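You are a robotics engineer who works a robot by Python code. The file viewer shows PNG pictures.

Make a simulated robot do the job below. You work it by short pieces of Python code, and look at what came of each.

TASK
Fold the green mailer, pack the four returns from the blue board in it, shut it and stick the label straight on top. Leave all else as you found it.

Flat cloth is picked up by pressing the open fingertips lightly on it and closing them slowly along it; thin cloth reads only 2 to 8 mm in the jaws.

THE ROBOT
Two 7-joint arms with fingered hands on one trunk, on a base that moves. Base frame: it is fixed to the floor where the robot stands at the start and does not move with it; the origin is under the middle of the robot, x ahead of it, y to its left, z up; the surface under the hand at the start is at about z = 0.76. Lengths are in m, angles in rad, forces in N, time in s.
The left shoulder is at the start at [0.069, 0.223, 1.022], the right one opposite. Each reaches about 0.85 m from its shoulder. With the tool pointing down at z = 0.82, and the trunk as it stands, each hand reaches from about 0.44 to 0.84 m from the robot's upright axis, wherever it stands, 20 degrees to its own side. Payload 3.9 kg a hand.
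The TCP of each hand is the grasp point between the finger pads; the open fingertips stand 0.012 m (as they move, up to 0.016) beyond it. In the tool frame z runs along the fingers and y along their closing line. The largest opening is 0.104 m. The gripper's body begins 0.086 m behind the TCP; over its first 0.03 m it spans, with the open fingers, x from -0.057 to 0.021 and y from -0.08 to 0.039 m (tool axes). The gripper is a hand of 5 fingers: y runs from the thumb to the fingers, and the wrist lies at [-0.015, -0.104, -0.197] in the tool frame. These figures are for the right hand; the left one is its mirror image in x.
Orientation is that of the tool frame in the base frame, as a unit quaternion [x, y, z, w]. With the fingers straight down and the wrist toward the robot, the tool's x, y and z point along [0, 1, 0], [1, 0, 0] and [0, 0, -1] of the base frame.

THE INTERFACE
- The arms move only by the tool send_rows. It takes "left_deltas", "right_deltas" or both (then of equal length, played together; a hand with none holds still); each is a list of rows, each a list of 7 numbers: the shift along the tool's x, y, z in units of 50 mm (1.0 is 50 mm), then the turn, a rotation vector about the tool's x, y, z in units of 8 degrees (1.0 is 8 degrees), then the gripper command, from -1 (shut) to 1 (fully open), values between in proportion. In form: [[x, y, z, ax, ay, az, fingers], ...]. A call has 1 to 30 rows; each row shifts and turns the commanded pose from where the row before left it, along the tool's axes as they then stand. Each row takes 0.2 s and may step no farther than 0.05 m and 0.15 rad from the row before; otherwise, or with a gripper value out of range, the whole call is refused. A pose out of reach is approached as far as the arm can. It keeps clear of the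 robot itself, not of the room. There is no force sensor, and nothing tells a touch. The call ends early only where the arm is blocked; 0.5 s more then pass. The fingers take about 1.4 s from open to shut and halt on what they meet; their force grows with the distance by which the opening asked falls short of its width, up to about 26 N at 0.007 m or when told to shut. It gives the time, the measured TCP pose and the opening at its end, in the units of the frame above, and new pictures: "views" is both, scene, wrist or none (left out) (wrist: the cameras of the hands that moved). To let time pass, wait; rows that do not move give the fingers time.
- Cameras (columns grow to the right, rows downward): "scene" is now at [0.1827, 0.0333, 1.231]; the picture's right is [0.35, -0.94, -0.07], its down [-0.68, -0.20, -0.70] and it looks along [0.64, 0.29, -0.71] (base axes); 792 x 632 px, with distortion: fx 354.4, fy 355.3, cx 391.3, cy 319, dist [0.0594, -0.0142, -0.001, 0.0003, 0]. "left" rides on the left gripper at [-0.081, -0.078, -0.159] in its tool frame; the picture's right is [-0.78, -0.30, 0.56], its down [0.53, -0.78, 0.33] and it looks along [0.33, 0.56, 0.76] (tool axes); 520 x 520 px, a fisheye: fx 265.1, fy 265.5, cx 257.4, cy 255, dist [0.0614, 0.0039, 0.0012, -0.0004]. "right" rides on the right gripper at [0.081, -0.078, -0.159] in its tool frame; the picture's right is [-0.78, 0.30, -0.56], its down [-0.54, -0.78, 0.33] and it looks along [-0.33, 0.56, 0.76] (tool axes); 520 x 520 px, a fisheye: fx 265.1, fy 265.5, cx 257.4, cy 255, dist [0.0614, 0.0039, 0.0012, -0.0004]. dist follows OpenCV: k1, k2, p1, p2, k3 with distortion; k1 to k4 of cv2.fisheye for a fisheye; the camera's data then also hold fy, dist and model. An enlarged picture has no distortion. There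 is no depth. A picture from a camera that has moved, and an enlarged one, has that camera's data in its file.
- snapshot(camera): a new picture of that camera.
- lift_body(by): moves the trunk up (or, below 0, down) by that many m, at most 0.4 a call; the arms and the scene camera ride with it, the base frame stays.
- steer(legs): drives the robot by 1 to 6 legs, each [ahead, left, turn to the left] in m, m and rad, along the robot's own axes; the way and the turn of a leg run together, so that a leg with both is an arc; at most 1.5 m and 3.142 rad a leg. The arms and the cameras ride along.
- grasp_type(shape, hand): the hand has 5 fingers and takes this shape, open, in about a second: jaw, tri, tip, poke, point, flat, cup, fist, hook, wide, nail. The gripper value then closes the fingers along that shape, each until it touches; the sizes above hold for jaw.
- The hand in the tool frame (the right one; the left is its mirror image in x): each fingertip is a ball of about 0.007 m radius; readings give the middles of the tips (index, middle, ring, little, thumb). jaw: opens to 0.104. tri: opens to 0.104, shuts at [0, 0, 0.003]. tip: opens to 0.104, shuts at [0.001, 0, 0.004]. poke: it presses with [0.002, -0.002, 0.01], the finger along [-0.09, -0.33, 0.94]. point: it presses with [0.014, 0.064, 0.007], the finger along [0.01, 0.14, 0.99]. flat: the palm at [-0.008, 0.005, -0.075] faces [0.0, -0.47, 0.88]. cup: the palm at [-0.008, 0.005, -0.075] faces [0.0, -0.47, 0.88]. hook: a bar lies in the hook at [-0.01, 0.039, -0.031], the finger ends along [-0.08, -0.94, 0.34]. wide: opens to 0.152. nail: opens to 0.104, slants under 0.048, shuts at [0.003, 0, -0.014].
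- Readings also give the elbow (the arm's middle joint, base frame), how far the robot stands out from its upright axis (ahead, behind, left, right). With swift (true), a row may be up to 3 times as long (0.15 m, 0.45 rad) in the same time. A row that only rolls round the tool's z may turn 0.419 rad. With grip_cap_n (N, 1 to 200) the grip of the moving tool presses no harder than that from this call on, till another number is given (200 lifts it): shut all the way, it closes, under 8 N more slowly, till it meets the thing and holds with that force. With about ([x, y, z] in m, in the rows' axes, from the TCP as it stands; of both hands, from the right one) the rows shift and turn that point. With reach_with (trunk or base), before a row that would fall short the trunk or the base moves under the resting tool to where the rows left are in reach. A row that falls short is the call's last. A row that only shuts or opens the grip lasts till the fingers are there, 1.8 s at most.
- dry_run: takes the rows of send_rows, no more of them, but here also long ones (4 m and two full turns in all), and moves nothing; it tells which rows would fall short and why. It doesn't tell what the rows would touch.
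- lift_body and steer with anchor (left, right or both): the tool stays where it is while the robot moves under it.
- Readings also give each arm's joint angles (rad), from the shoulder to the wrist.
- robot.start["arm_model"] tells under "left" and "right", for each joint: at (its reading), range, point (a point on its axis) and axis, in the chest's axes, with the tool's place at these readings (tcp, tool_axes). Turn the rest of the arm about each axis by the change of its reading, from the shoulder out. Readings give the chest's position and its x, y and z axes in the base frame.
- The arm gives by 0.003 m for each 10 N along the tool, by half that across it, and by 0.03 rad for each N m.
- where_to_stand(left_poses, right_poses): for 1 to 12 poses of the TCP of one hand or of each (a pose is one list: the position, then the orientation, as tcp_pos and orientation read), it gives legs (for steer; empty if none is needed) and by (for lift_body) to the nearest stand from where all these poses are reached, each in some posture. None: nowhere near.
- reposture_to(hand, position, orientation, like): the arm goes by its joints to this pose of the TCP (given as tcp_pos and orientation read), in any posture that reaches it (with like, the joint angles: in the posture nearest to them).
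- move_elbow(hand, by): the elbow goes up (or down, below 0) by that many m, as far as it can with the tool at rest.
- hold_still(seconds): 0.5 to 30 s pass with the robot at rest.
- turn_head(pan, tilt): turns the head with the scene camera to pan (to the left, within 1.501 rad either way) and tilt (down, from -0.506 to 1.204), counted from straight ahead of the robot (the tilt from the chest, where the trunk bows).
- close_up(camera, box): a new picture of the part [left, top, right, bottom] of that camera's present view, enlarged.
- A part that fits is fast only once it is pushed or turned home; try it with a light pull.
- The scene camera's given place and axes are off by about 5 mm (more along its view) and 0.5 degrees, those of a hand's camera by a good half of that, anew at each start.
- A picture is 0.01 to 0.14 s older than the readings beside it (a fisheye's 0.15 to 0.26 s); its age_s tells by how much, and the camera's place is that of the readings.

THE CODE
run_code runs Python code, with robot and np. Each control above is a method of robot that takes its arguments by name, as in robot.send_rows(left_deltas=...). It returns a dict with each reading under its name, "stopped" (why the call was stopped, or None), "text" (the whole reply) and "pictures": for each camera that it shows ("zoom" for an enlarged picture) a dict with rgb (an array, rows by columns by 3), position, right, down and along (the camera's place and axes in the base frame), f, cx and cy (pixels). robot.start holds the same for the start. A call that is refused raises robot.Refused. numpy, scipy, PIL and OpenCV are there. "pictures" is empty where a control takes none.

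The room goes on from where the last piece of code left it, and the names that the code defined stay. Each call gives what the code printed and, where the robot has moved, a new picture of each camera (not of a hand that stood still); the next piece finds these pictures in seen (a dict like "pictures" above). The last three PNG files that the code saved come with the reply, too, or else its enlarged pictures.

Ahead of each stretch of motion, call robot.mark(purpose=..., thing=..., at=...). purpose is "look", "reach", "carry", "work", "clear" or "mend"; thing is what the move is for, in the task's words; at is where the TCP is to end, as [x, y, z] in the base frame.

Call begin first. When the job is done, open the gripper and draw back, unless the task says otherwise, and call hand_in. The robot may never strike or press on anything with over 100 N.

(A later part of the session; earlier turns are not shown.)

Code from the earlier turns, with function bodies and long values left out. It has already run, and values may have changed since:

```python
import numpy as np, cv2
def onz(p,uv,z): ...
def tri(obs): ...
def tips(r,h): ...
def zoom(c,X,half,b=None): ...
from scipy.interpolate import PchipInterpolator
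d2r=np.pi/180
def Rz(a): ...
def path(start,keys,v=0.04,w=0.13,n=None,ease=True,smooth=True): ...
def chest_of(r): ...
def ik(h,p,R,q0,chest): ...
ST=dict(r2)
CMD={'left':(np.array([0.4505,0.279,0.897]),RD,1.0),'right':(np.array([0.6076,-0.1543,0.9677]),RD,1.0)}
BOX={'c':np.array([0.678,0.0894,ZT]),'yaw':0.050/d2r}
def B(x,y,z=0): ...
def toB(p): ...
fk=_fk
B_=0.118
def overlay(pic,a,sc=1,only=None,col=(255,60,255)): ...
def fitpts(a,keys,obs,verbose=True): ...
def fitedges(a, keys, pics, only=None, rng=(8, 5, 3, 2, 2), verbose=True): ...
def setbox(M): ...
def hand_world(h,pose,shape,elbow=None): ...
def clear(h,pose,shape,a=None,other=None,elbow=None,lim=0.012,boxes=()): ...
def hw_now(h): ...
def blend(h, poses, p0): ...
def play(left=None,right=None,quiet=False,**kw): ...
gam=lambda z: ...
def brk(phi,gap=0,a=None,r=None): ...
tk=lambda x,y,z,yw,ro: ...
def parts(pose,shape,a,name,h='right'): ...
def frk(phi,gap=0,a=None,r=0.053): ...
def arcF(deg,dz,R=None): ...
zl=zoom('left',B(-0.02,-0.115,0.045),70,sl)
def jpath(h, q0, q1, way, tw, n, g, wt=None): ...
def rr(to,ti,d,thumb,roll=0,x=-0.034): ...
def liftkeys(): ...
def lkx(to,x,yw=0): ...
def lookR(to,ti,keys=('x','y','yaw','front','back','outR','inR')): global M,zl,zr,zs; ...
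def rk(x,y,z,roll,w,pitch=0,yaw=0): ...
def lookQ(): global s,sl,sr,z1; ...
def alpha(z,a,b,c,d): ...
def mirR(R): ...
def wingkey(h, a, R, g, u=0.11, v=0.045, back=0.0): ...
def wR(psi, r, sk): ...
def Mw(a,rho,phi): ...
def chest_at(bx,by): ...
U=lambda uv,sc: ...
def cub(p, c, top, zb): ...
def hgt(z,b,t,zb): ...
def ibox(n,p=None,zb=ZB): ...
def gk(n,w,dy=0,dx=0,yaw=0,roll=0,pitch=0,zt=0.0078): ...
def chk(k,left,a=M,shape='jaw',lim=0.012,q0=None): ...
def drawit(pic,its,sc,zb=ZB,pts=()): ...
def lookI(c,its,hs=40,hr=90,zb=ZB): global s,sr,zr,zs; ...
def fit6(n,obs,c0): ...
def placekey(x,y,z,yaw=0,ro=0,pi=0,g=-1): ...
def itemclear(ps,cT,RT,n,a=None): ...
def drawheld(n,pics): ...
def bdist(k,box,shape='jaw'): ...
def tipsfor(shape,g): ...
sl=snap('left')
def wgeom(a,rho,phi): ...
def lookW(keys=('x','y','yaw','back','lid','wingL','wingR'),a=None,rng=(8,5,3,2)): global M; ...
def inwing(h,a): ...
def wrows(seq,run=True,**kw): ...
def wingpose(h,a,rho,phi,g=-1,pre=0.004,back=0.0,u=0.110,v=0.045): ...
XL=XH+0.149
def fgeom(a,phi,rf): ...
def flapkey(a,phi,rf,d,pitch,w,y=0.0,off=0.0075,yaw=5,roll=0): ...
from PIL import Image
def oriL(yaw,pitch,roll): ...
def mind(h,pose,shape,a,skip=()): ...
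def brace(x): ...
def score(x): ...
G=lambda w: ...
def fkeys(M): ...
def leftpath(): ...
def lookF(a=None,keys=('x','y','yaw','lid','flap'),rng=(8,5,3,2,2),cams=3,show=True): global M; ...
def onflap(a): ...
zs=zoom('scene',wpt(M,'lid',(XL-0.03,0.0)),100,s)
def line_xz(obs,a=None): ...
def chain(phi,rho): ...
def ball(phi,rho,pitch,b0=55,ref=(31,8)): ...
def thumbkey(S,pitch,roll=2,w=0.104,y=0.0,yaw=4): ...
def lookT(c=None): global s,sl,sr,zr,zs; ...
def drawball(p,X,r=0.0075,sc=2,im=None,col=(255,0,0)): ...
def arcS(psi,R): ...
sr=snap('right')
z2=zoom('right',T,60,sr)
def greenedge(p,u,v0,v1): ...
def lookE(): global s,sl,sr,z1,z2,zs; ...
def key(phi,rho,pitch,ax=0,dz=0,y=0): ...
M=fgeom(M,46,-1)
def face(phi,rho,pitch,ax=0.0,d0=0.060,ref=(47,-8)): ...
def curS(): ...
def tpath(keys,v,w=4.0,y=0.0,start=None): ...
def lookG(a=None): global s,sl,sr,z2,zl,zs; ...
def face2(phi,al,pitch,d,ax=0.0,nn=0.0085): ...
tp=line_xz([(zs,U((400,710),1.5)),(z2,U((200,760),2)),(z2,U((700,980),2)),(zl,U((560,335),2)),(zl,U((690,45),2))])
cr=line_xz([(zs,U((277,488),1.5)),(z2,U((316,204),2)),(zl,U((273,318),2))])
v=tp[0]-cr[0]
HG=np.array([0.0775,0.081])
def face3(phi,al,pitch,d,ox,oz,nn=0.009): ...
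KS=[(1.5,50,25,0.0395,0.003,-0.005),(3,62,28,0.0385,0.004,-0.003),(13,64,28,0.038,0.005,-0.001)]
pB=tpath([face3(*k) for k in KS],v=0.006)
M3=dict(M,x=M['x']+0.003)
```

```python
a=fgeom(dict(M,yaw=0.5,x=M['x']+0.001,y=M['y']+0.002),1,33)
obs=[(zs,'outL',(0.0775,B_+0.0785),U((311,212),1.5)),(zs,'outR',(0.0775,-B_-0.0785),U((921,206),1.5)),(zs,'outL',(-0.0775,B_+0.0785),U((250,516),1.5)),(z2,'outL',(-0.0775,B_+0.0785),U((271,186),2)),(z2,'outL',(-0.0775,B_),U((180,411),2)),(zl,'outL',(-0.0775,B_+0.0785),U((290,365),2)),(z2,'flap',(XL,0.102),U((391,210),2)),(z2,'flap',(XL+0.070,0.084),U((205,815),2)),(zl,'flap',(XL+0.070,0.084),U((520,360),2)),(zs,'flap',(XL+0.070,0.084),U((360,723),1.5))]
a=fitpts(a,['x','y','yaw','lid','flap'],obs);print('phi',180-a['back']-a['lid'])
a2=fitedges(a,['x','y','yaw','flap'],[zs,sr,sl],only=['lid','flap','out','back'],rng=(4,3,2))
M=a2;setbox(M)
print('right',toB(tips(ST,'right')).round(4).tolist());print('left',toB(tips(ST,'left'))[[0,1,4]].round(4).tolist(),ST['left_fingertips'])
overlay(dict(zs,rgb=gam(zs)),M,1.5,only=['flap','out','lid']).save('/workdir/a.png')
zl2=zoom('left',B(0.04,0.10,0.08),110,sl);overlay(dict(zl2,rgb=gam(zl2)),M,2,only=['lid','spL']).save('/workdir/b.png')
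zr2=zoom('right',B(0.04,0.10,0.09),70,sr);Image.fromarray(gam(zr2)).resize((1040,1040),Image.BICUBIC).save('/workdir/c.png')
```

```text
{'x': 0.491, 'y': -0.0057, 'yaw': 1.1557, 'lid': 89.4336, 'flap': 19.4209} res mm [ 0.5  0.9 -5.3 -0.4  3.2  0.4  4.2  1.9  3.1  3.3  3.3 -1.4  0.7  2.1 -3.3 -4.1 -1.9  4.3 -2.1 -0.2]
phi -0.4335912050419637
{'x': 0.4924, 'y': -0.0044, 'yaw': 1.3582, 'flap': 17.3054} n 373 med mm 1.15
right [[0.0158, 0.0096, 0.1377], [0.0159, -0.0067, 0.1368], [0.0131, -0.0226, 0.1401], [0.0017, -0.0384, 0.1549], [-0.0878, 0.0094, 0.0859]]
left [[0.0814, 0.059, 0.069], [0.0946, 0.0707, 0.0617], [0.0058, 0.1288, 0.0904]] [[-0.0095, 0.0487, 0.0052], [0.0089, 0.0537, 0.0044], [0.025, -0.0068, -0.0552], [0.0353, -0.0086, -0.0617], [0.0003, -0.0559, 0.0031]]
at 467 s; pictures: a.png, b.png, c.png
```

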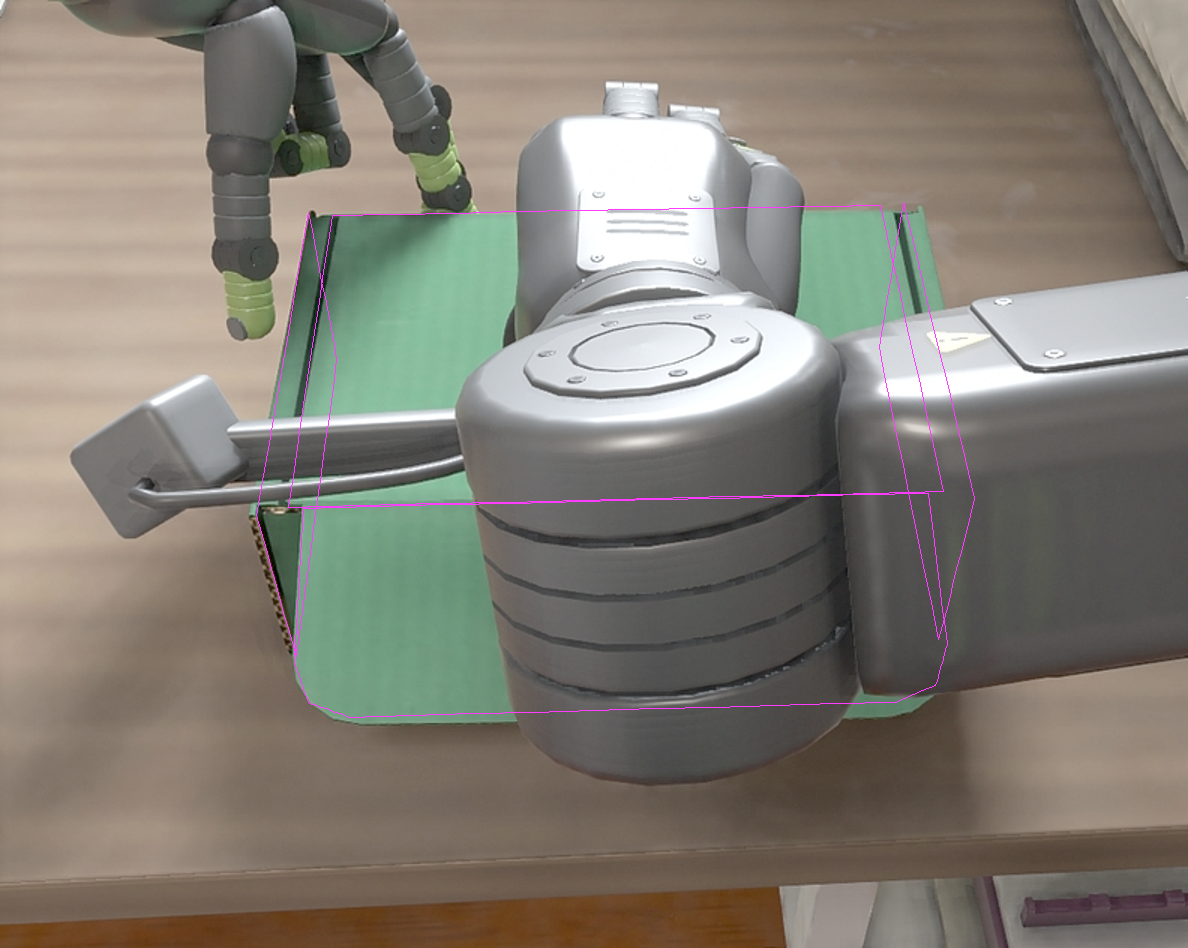

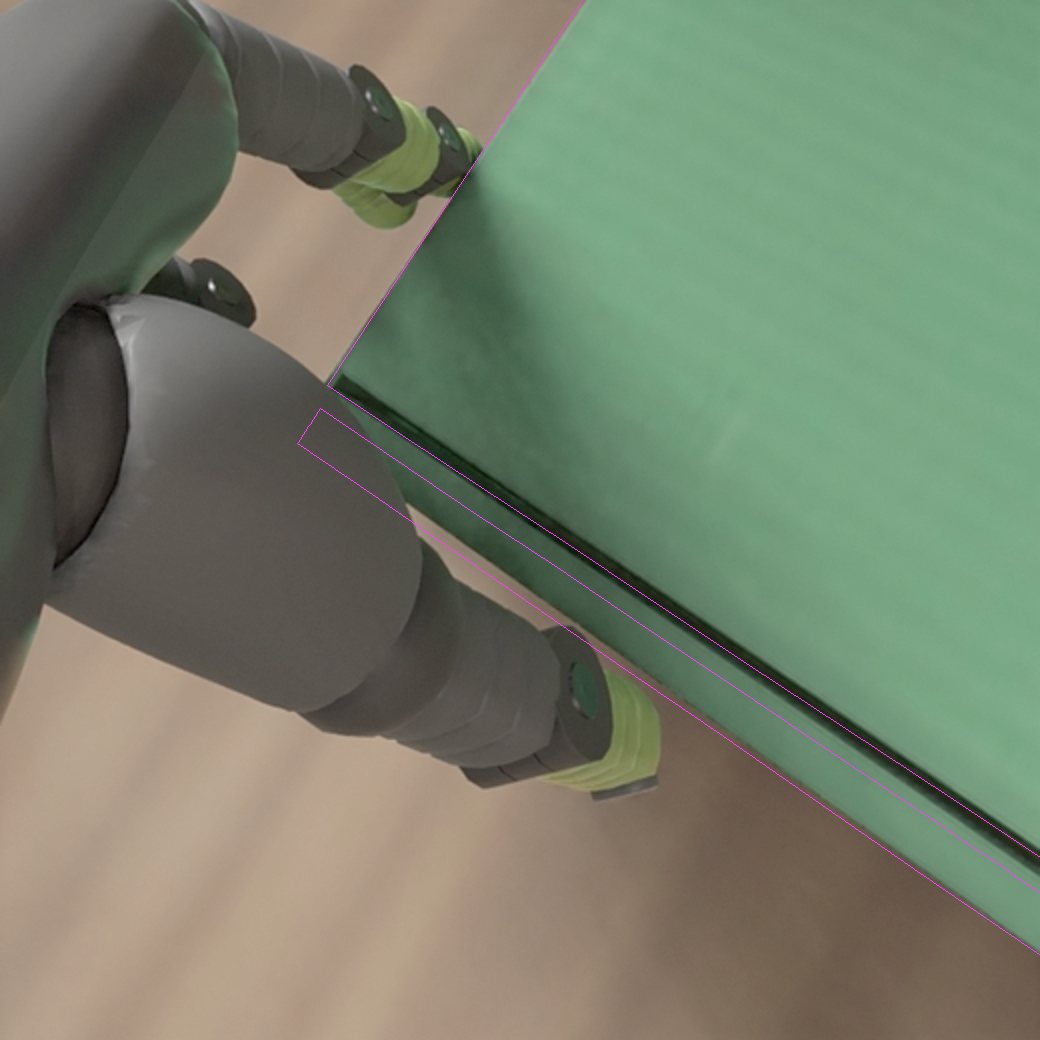

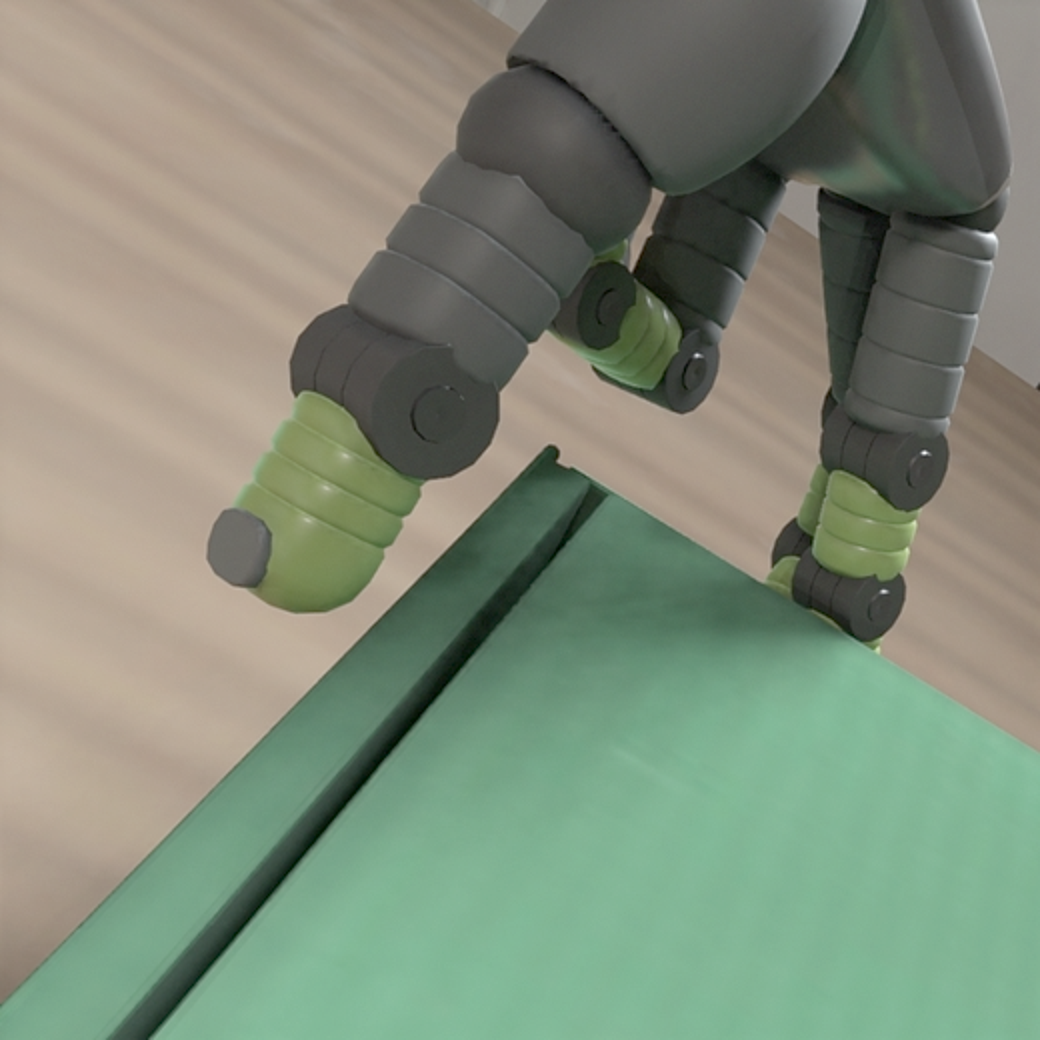

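```python
BL,e=tri([(zs,U((338,216),1.5)),(zr2,U((608,492),2)),(zl2,U((345,373),2))]);print('lid back L',BL,e)
BR=onz(zs,U((895,211),1.5),BL[2]);print('lid back R',BR,np.linalg.norm(BR-BL))
FLc,e=tri([(z2,U((391,210),2)),(zs,U((302,507),1.5)),(zl,U((311,305),2))]);print('flap root L',FLc,e)
yaw=np.arctan2((BR-BL)[0],-(BR-BL)[1])/d2r;print('yaw',yaw)
c=(BL+BR)/2-Rz(yaw).apply([0.0745,0,0]);print(c)
M=dict(M,x=c[0],y=c[1],yaw=yaw);setbox(M);print(toB(FLc),toB(BL))
tp=line_xz([(zs,U((400,724),1.5)),(zs,U((860,718),1.5)),(z2,U((300,831),2)),(z2,U((900,928),2)),(zl,U((545,290),2)),(zl,U((620,55),2))]);print('tip',tp)
v=tp[0]-toB(FLc)[[0,2]];print(np.hypot(*v),np.arctan2(v[1],-v[0])/d2r)
print('right',toB(tips(ST,'right'))[[0,4]].round(4).tolist());print('left',toB(tips(ST,'left'))[[0,1,4]].round(4).tolist())
```

```text
lid back L [0.5633 0.1016 0.8422] [0.0003, 0.0007, 0.0009]
lid back R [ 0.5657 -0.1147  0.8422] 0.2163778589845446
flap root L [0.4143 0.0954 0.8426] [0.0005, 0.0004, 0.0008]
yaw 0.6282915205825447
[ 0.49   -0.0074  0.8422]
[-0.0745  0.1036  0.0826] [0.0745 0.1082 0.0822]
tip (array([-0.1411,  0.056 ]), array([ 0.6,  0. , -0.2, -0.6,  0.1,  0.2]))
0.07174299028929439 -21.816328881196686
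right [[0.0181, 0.0127, 0.1377], [-0.0855, 0.0112, 0.0859]]
left [[0.0831, 0.0629, 0.069], [0.0962, 0.0748, 0.0617], [0.0066, 0.1318, 0.0904]]
at 467 s; pictures: none, as the robot has not moved
```

```python
HG=np.array([0.0745,0.081]);M=fgeom(M,0.5,22)
kL=(CMD['left'][0]+Rz(M['yaw']).apply([-0.003,-0.012,0.0015]),CMD['left'][1],CMD['left'][2])
print(toB(kL[0]+kL[1].apply(tipsfor('tri',kL[2])[0]*[-1,1,1]))[[0,1,4]].round(4))
for ph in(0.5,33): print(clear('left',kL,'tri',fgeom(M,ph,90),lim=0.008))
def tk(f,y,yaw=0,roll=2): return thumbkey(f[:2],f[2],y=y,yaw=yaw,roll=roll)
KS=[(0.5,24,20,0.030,0,0.0),(0.5,27,16,0.053,0,0),(0.5,45,23,0.053,0.002,-0.004),(1,65,30,0.052,0.004,-0.002),(2,80,34,0.051,0.005,0),(10,76,27,0.051,0.005,0),(20,70,18,0.051,0.005,0),(28,66,13,0.051,0.005,0),(34,66,12,0.051,0.005,0),(33,78,14,0.05,0.005,0),(24,82,16,0.05,0.005,0)]
for k in KS:
    f=face3(*k);p=tk(f,0.048);q,e,er=ik('right',p[0],p[1],np.array(ST['right_joint angles']),chest_of(ST))
    print(k,f.round(4),q.round(2),clear('right',p,'jaw',fgeom(M,k[0],k[0]+k[1]),other=hand_world('left',kL,'tri',ST['left_elbow']),elbow=fk('right',q,chest_of(ST))[2][3],lim=0.015))
```

```text
[[0.0837 0.0474 0.0705]
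 [0.0918 0.0609 0.0634]
 [0.0026 0.1175 0.0924]]
back:i3 -0 | lid:i3 4,t3 7 | wingL:t3 7 | outL:t3 4 | spL:t3 2 | inL:t3 5
back:i3 -0 | lid:i3 4,t2 4,t3 6 | wingL:t3 1,t2 3 | outL:t3 4 | spL:t3 2 | inL:t3 5
(0.5, 24, 20, 0.03, 0, 0.0) [-0.1054  0.0783 20.    ] [ 1.79  0.23 -1.63  1.9   0.58 -1.59  1.69] flap:t3 1
(0.5, 27, 16, 0.053, 0, 0) [-0.1256  0.0663 16.    ] [ 1.77  0.23 -1.62  1.92  0.62 -1.61  1.7 ] lid:m3 7,i3 9,r3 11 | flap:t3 1
(0.5, 45, 23, 0.053, 0.002, -0.004) [-0.1161  0.0472 23.    ] [ 1.74  0.22 -1.7   1.95  0.45 -1.63  1.77] lid:m3 2,i3 4,r3 6 | flap:t3 -4
(1, 65, 30, 0.052, 0.004, -0.002) [-0.1004  0.0383 30.    ] [ 1.73  0.21 -1.76  1.94  0.3  -1.64  1.82] lid:m3 6,i3 7,r3 9 | flap:t3 -4
(2, 80, 34, 0.051, 0.005, 0) [-0.0869  0.0375 34.    ] [ 1.72  0.21 -1.79  1.92  0.22 -1.64  1.84] front:t3 2 | lid:m3 11,i3 13,r3 15 | flap:t3 -5
(10, 76, 27, 0.051, 0.005, 0) [-0.0881  0.0595 27.    ] [ 1.76  0.22 -1.71  1.9   0.4  -1.58  1.76] front:t3 3 | lid:m3 13,i3 14 | flap:t3 -4
(20, 70, 18, 0.051, 0.005, 0) [-0.0862  0.087  18.    ] [ 1.81  0.23 -1.6   1.81  0.63 -1.53  1.62] front:t3 4 | lid:m3 14 | flap:t3 -4
(28, 66, 13, 0.051, 0.005, 0) [-0.0808  0.1079 13.    ] [ 1.83  0.23 -1.54  1.74  0.76 -1.52  1.52] flap:t3 -4
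(34, 66, 12, 0.051, 0.005, 0) [-0.0728  0.1213 12.    ] [ 1.84  0.22 -1.51  1.69  0.8  -1.51  1.48] flap:t3 -4 | OTHER:palm-cam 31
(33, 78, 14, 0.05, 0.005, 0) [-0.0645  0.115  14.    ] [ 1.84  0.22 -1.53  1.69  0.75 -1.49  1.49] lid:t2 10 | flap:t3 -5 | OTHER:i3-i1 29
(24, 82, 16, 0.05, 0.005, 0) [-0.0723  0.0933 16.    ] [ 1.81  0.23 -1.58  1.74  0.68 -1.49  1.56] front:t3 6 | lid:t2 9 | flap:t3 -5,t2 1 | OTHER:i3-i1 36
at 467 s; pictures: none, as the robot has not moved
```

```python
def curS4():
    p=CMD['right'];Rb=Rz(-BOX['yaw']);z=Rb.apply(p[1].apply([0,0,1]));S=toB(p[0]+p[1].apply(tipsfor('jaw',1)[0][4]));return np.r_[S[[0,2]],np.arctan2(z[0],-z[2])/d2r,S[1]]
def tk4(k): return thumbkey(k[:2],k[2],y=k[3],yaw=0,roll=2)
def tpath4(keys,v,w=4.0):
    K_=np.array([curS4()]+[np.array(k,float) for k in keys]);vv=np.broadcast_to(v,len(keys))
    t=np.r_[0,np.cumsum([max(np.linalg.norm((K_[i+1]-K_[i])[[0,1,3]])/vv[i],abs(K_[i+1,2]-K_[i,2])/w,1e-3) for i in range(len(keys))])]
    f=PchipInterpolator(t,K_);N=int(np.ceil(t[-1]+1));wt=np.ones(N);wt[0]=wt[-1]=0.5
    return blend('right',[tk4(k) for k in f(np.clip(np.cumsum(wt)/wt.sum()*t[-1],0,t[-1]))],tk4(K_[0]))
F4=lambda k,y=0.048:np.r_[face3(*k),y]
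kL=(CMD['left'][0]+Rz(M['yaw']).apply([-0.003,-0.011,0.0015]),CMD['left'][1],CMD['left'][2])
pB=tpath4([F4((0.5,21,22,0.032,0,0.001),0.03),F4((0.5,24,18,0.055,0,0.001)),F4((0.5,45,25,0.055,0.002,-0.003))],v=[0.012,0.012,0.007]);print(len(pB))
pL=path(CMD['left'],[kL],n=5)
robot.mark(purpose='mend',thing='front flap of the mailer lid (thumb slid; new hold and fold again)',at=[float(v) for v in pB[-1][0]])
play(left=pL,right=pB)
lookG(fgeom(M,0.5,40))
```

```text
10
left pos [0.5358 0.0794 0.8426] err mm [-0.1 -0.7 -0.1] rot err deg [-0.3 -0.  -0. ] w 0.0929 tri q [1.709, 0.4, -1.349, 0.956, 1.775, -1.278, 0.051] elbow [0.2681, 0.3252, 1.0055]
right pos [0.4238 0.0376 0.837 ] err mm [-1.7 -1.4  3.1] rot err deg [0.1 0.6 0.2] w 0.1001 jaw q [1.749, 0.229, -1.705, 1.979, 0.433, -1.646, 1.792] elbow [0.283, -0.2848, 1.0117]
clock 469.9
ball [-0.1214  0.047   0.052 ] cmd [-0.1175  0.0468 25.0134] left [[0.0833, 0.047, 0.0709], [0.0913, 0.0611, 0.0634], [0.002, 0.1186, 0.0921]]
at 470 s; pictures: scene, right, left, a.png, b.png, c.png
```

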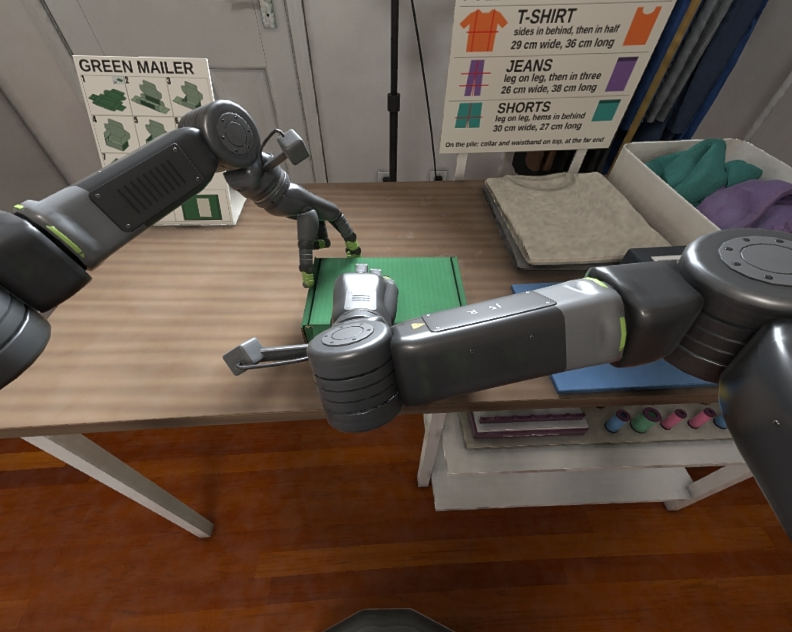

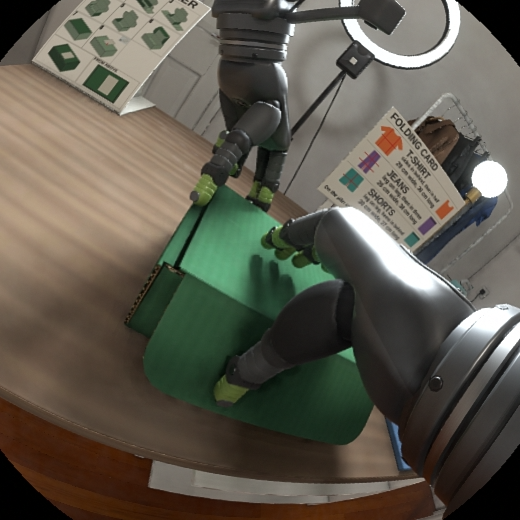

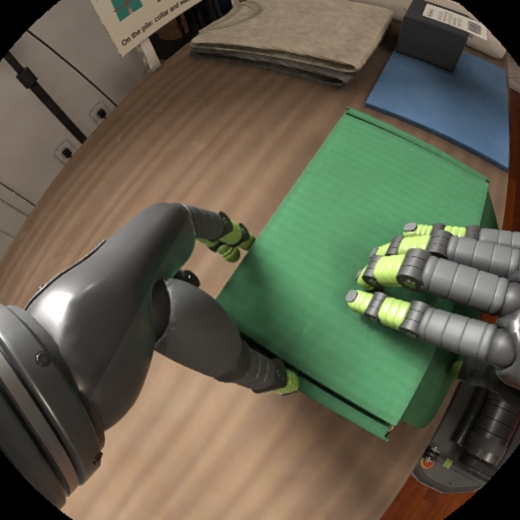

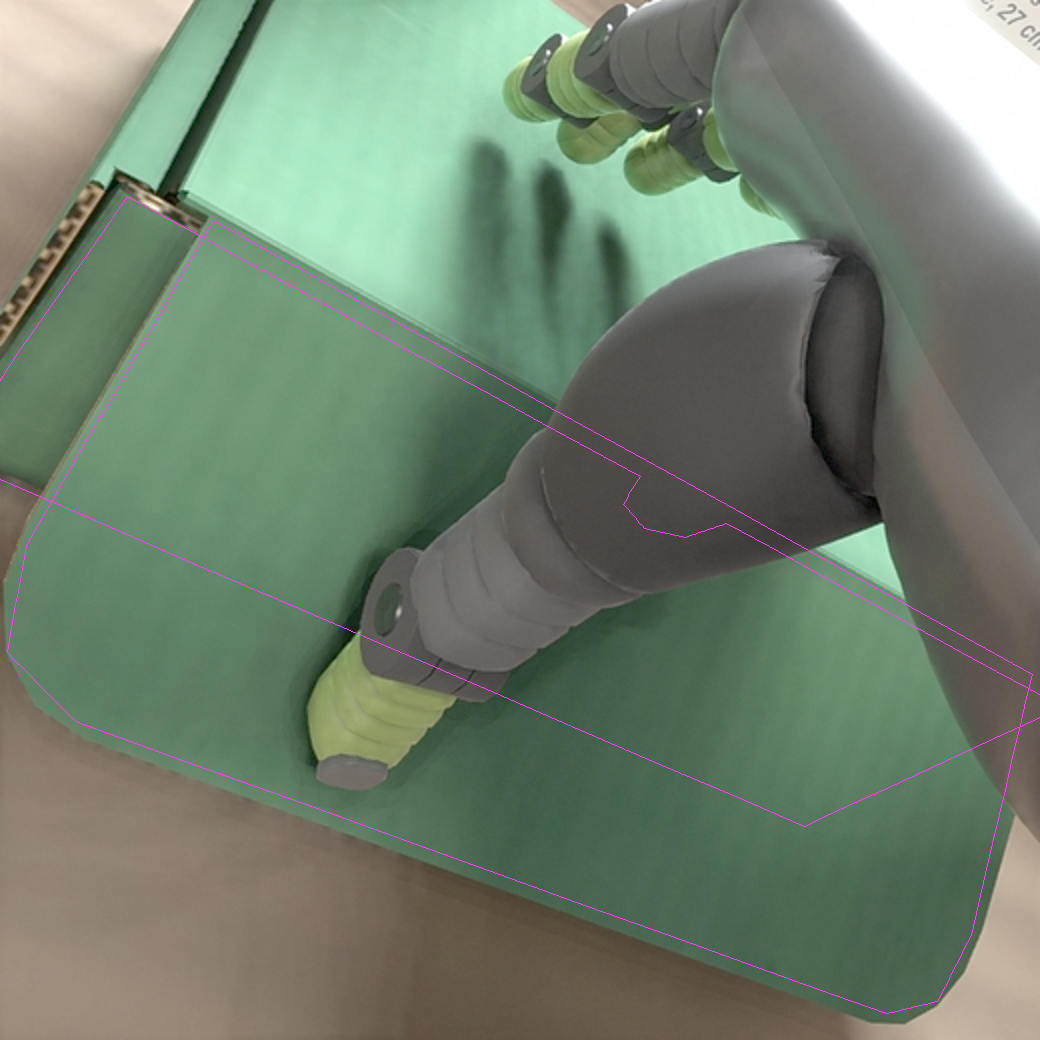

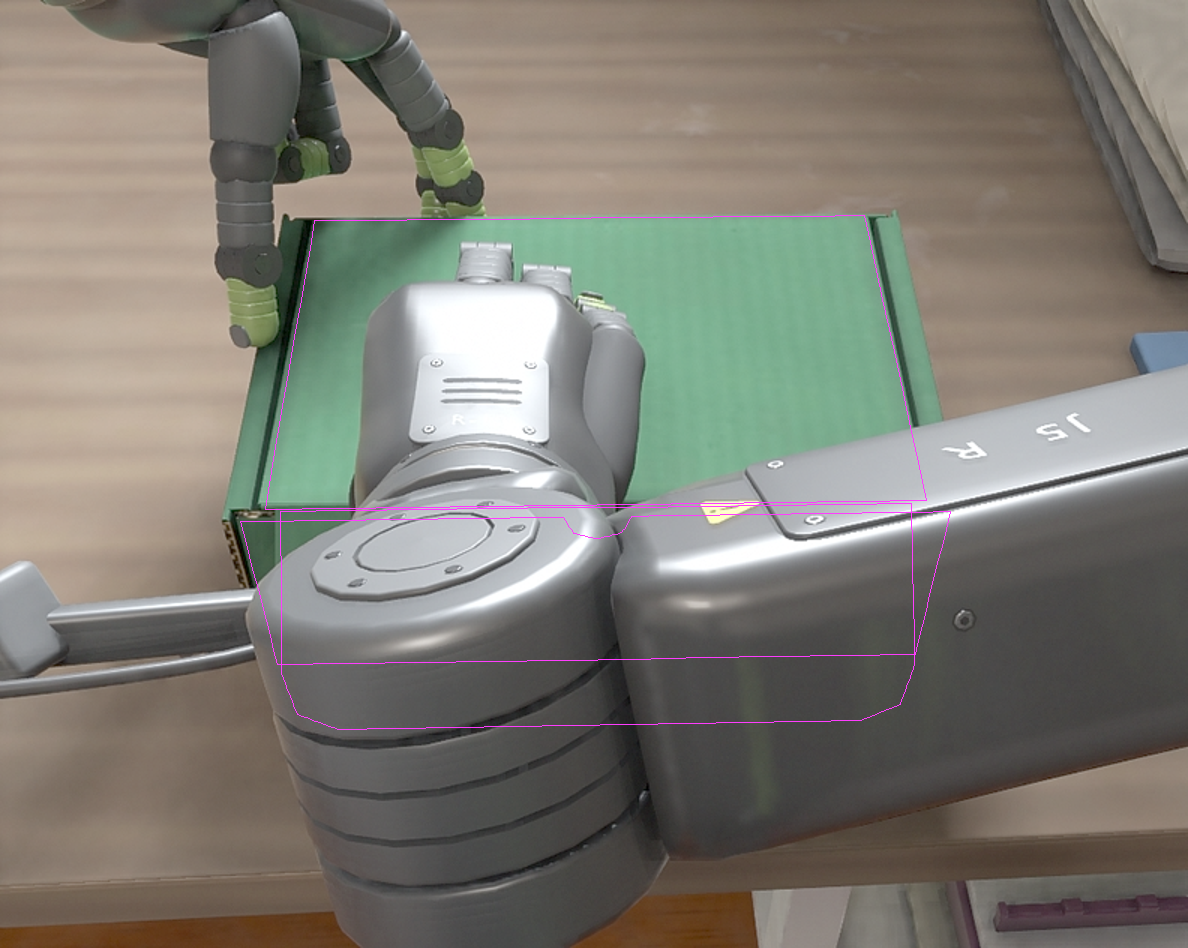

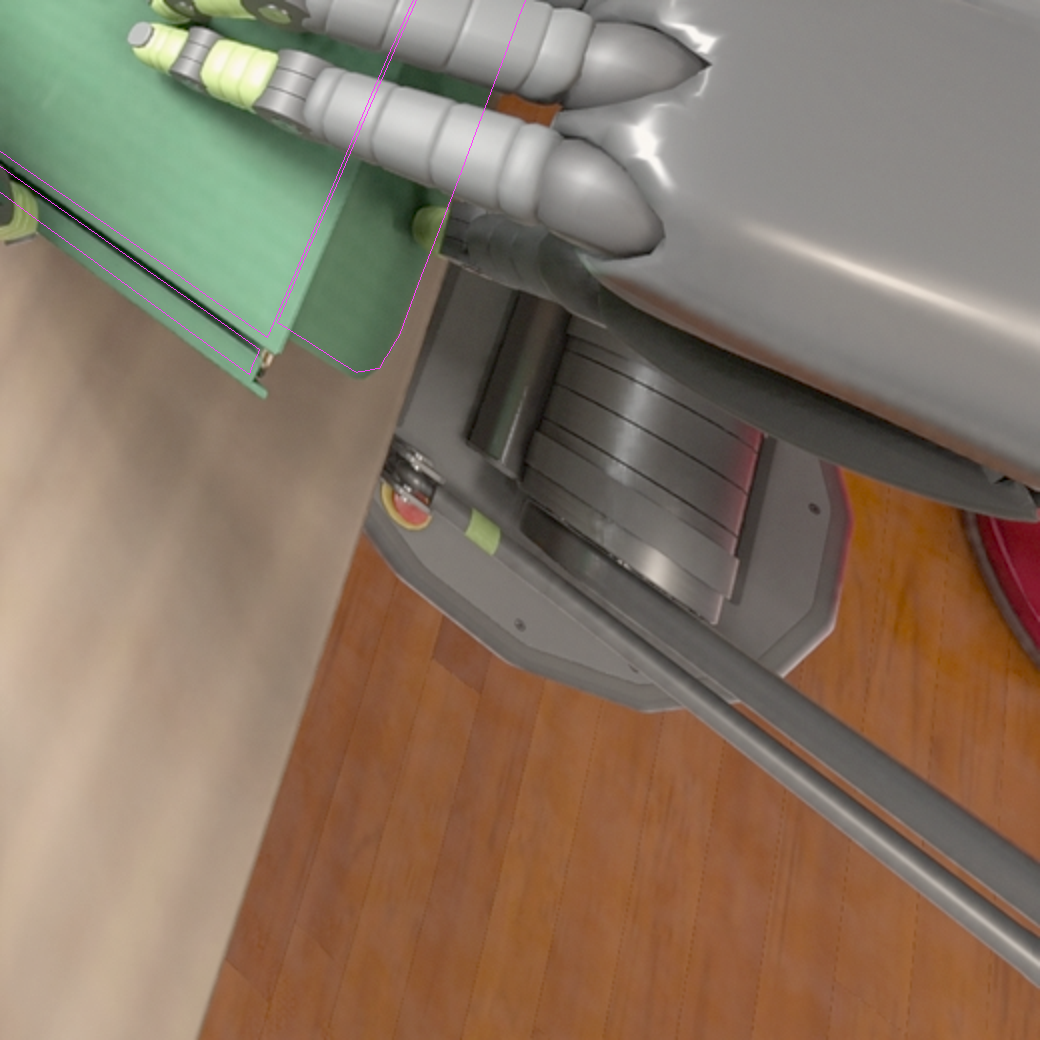

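```python
pB=tpath4([F4((1,64,30,0.0545,0.004,-0.002)),F4((2,79,33,0.053,0.006,0))],v=0.006);print(len(pB))
robot.mark(purpose='work',thing='front flap of the mailer lid (fold)',at=[float(v) for v in pB[-1][0]])
play(right=pB)
lookG(fgeom(M,2,79))
```

```text
7
right pos [0.446  0.0409 0.8333] err mm [-5.5  1.9  3.1] rot err deg [0.1 1.8 0.4] w 0.1037 jaw q [1.745, 0.213, -1.777, 1.936, 0.29, -1.623, 1.834] elbow [0.2786, -0.2814, 1.0061]
clock 472.1
ball [-0.1077  0.0485  0.0404] cmd [-0.0872  0.0359 33.0159] left [[0.0887, 0.0472, 0.0717], [0.0934, 0.0622, 0.0643], [0.0037, 0.1192, 0.0926]]
at 472 s; pictures: scene, right, a.png, b.png, c.png
```

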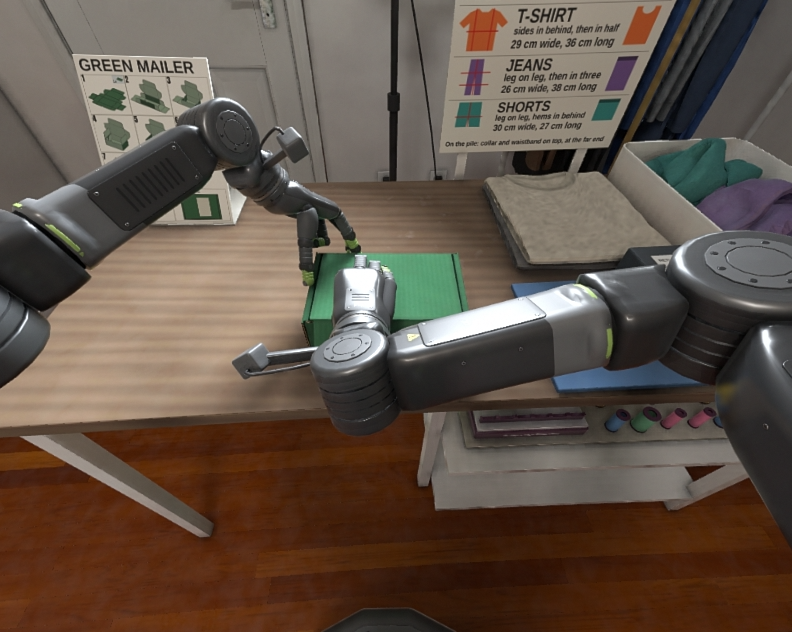

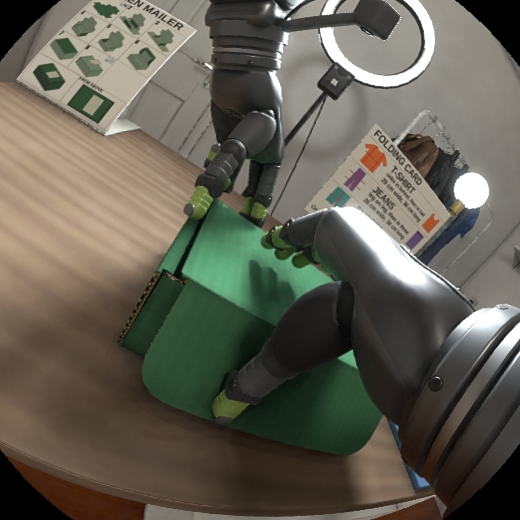

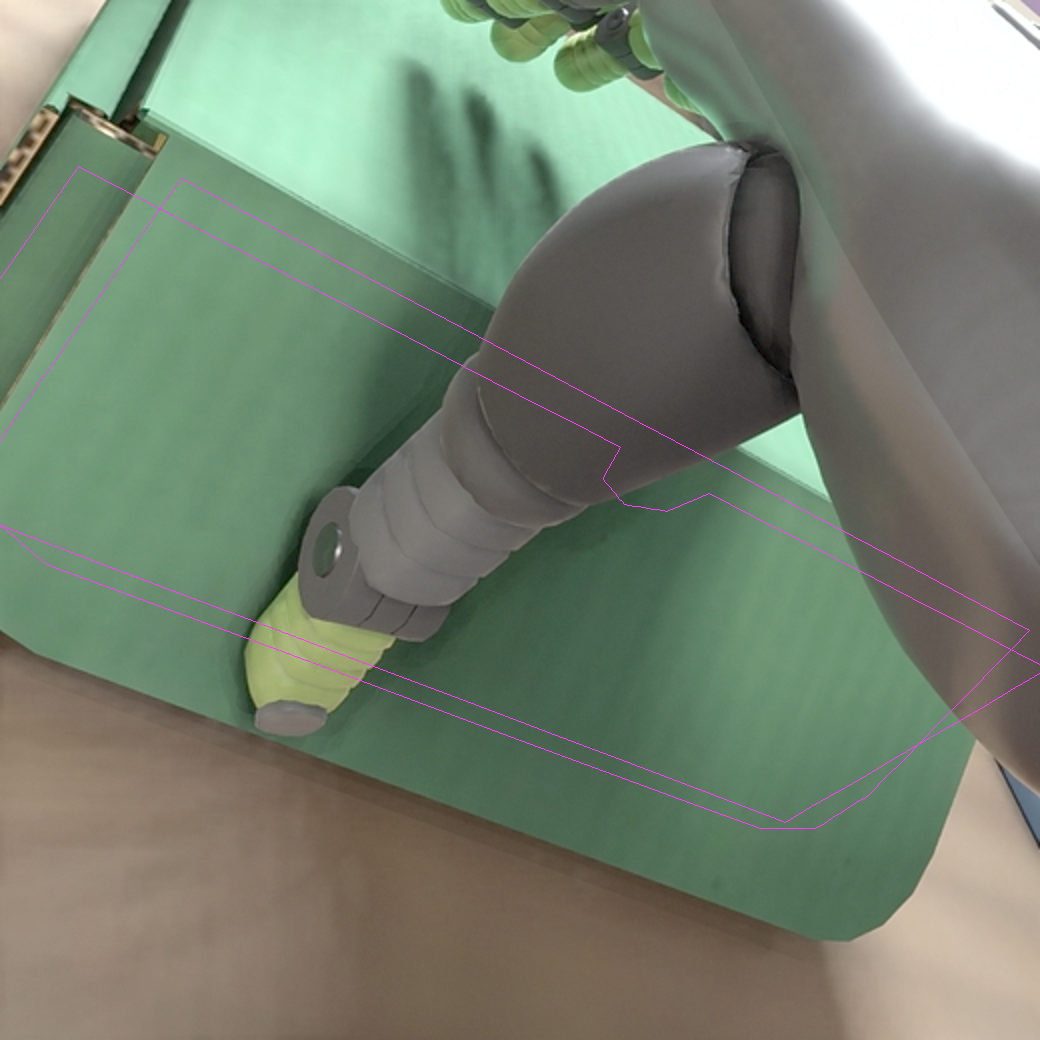

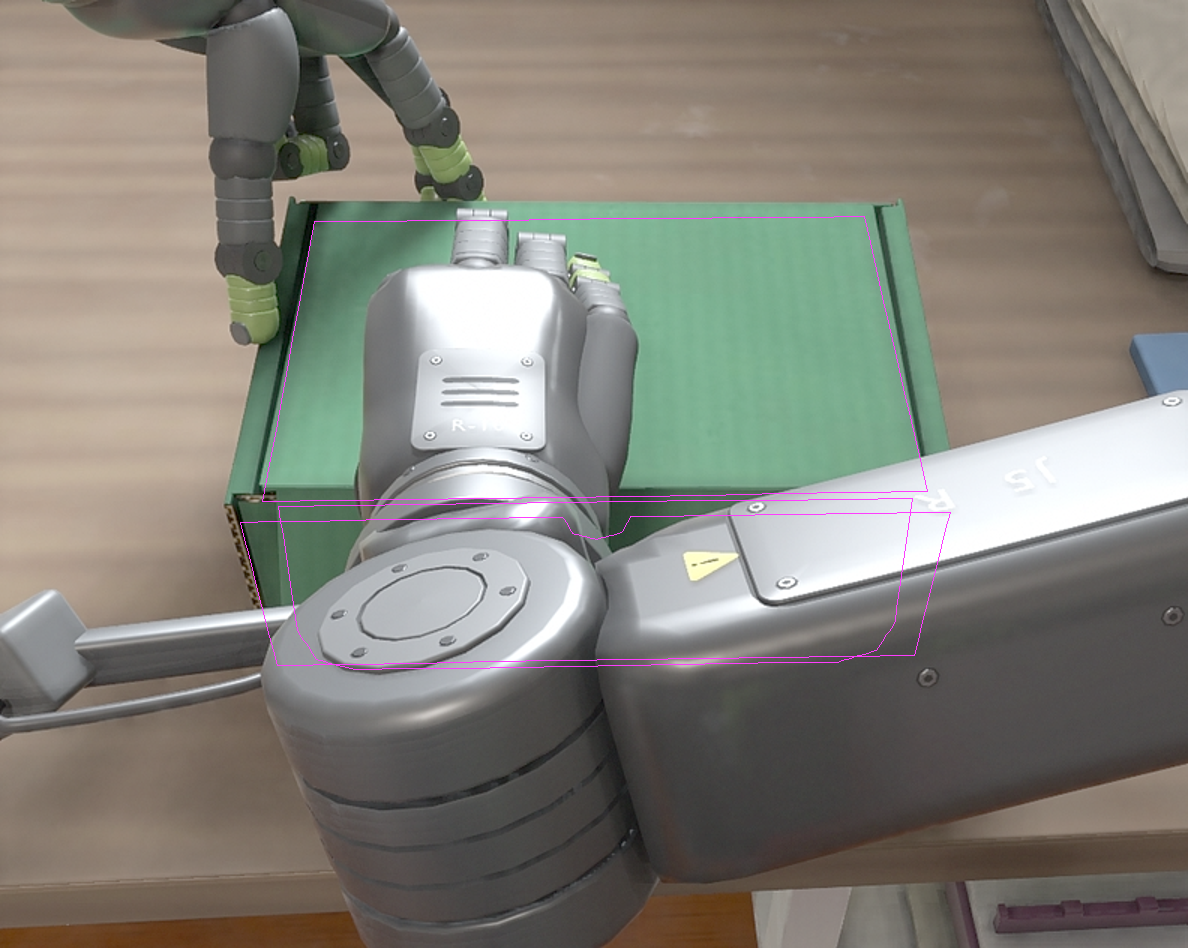

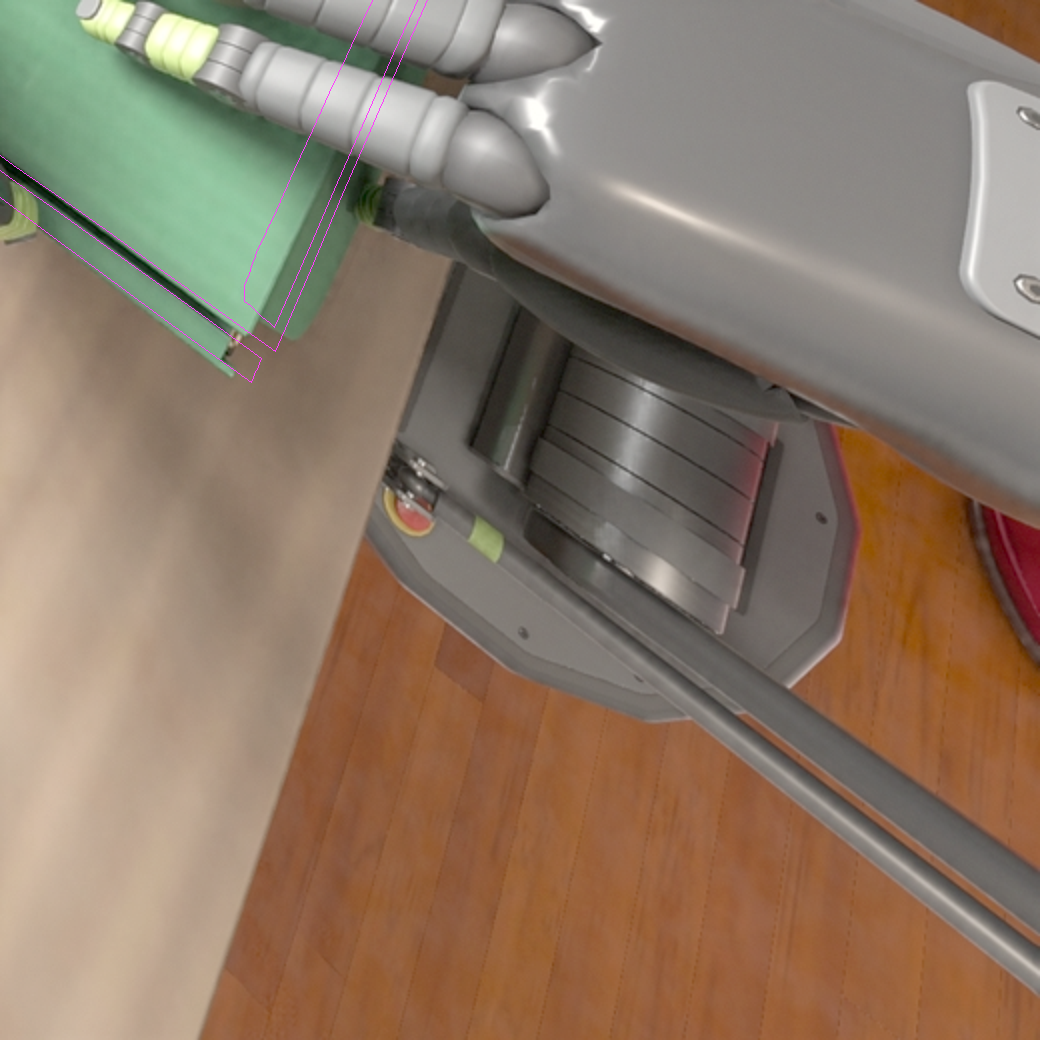

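```python
pB=tpath4([(-0.0885,0.048,31,0.048),(-0.0875,0.062,28,0.048)],v=0.004);print(len(pB))
robot.mark(purpose='work',thing='front flap of the mailer lid (lift it over the rim)',at=[float(v) for v in pB[-1][0]])
play(right=pB)
lookG(fgeom(dict(M,x=M['x']+0.004),12,80))
```

```text
8
right pos [0.4511 0.0391 0.8521] err mm [-2.9 -0.1  0.2] rot err deg [-0.2  0.9  0.3] w 0.0976 jaw q [1.792, 0.225, -1.717, 1.922, 0.419, -1.595, 1.772] elbow [0.2789, -0.2825, 1.0209]
clock 474.3
ball [-0.0924  0.0502  0.0631] cmd [-0.0875  0.062  28.0145] left [[0.0862, 0.048, 0.0707], [0.0949, 0.0627, 0.0639], [0.0047, 0.1189, 0.0922]]
at 474 s; pictures: scene, right, a.png, b.png, c.png
```

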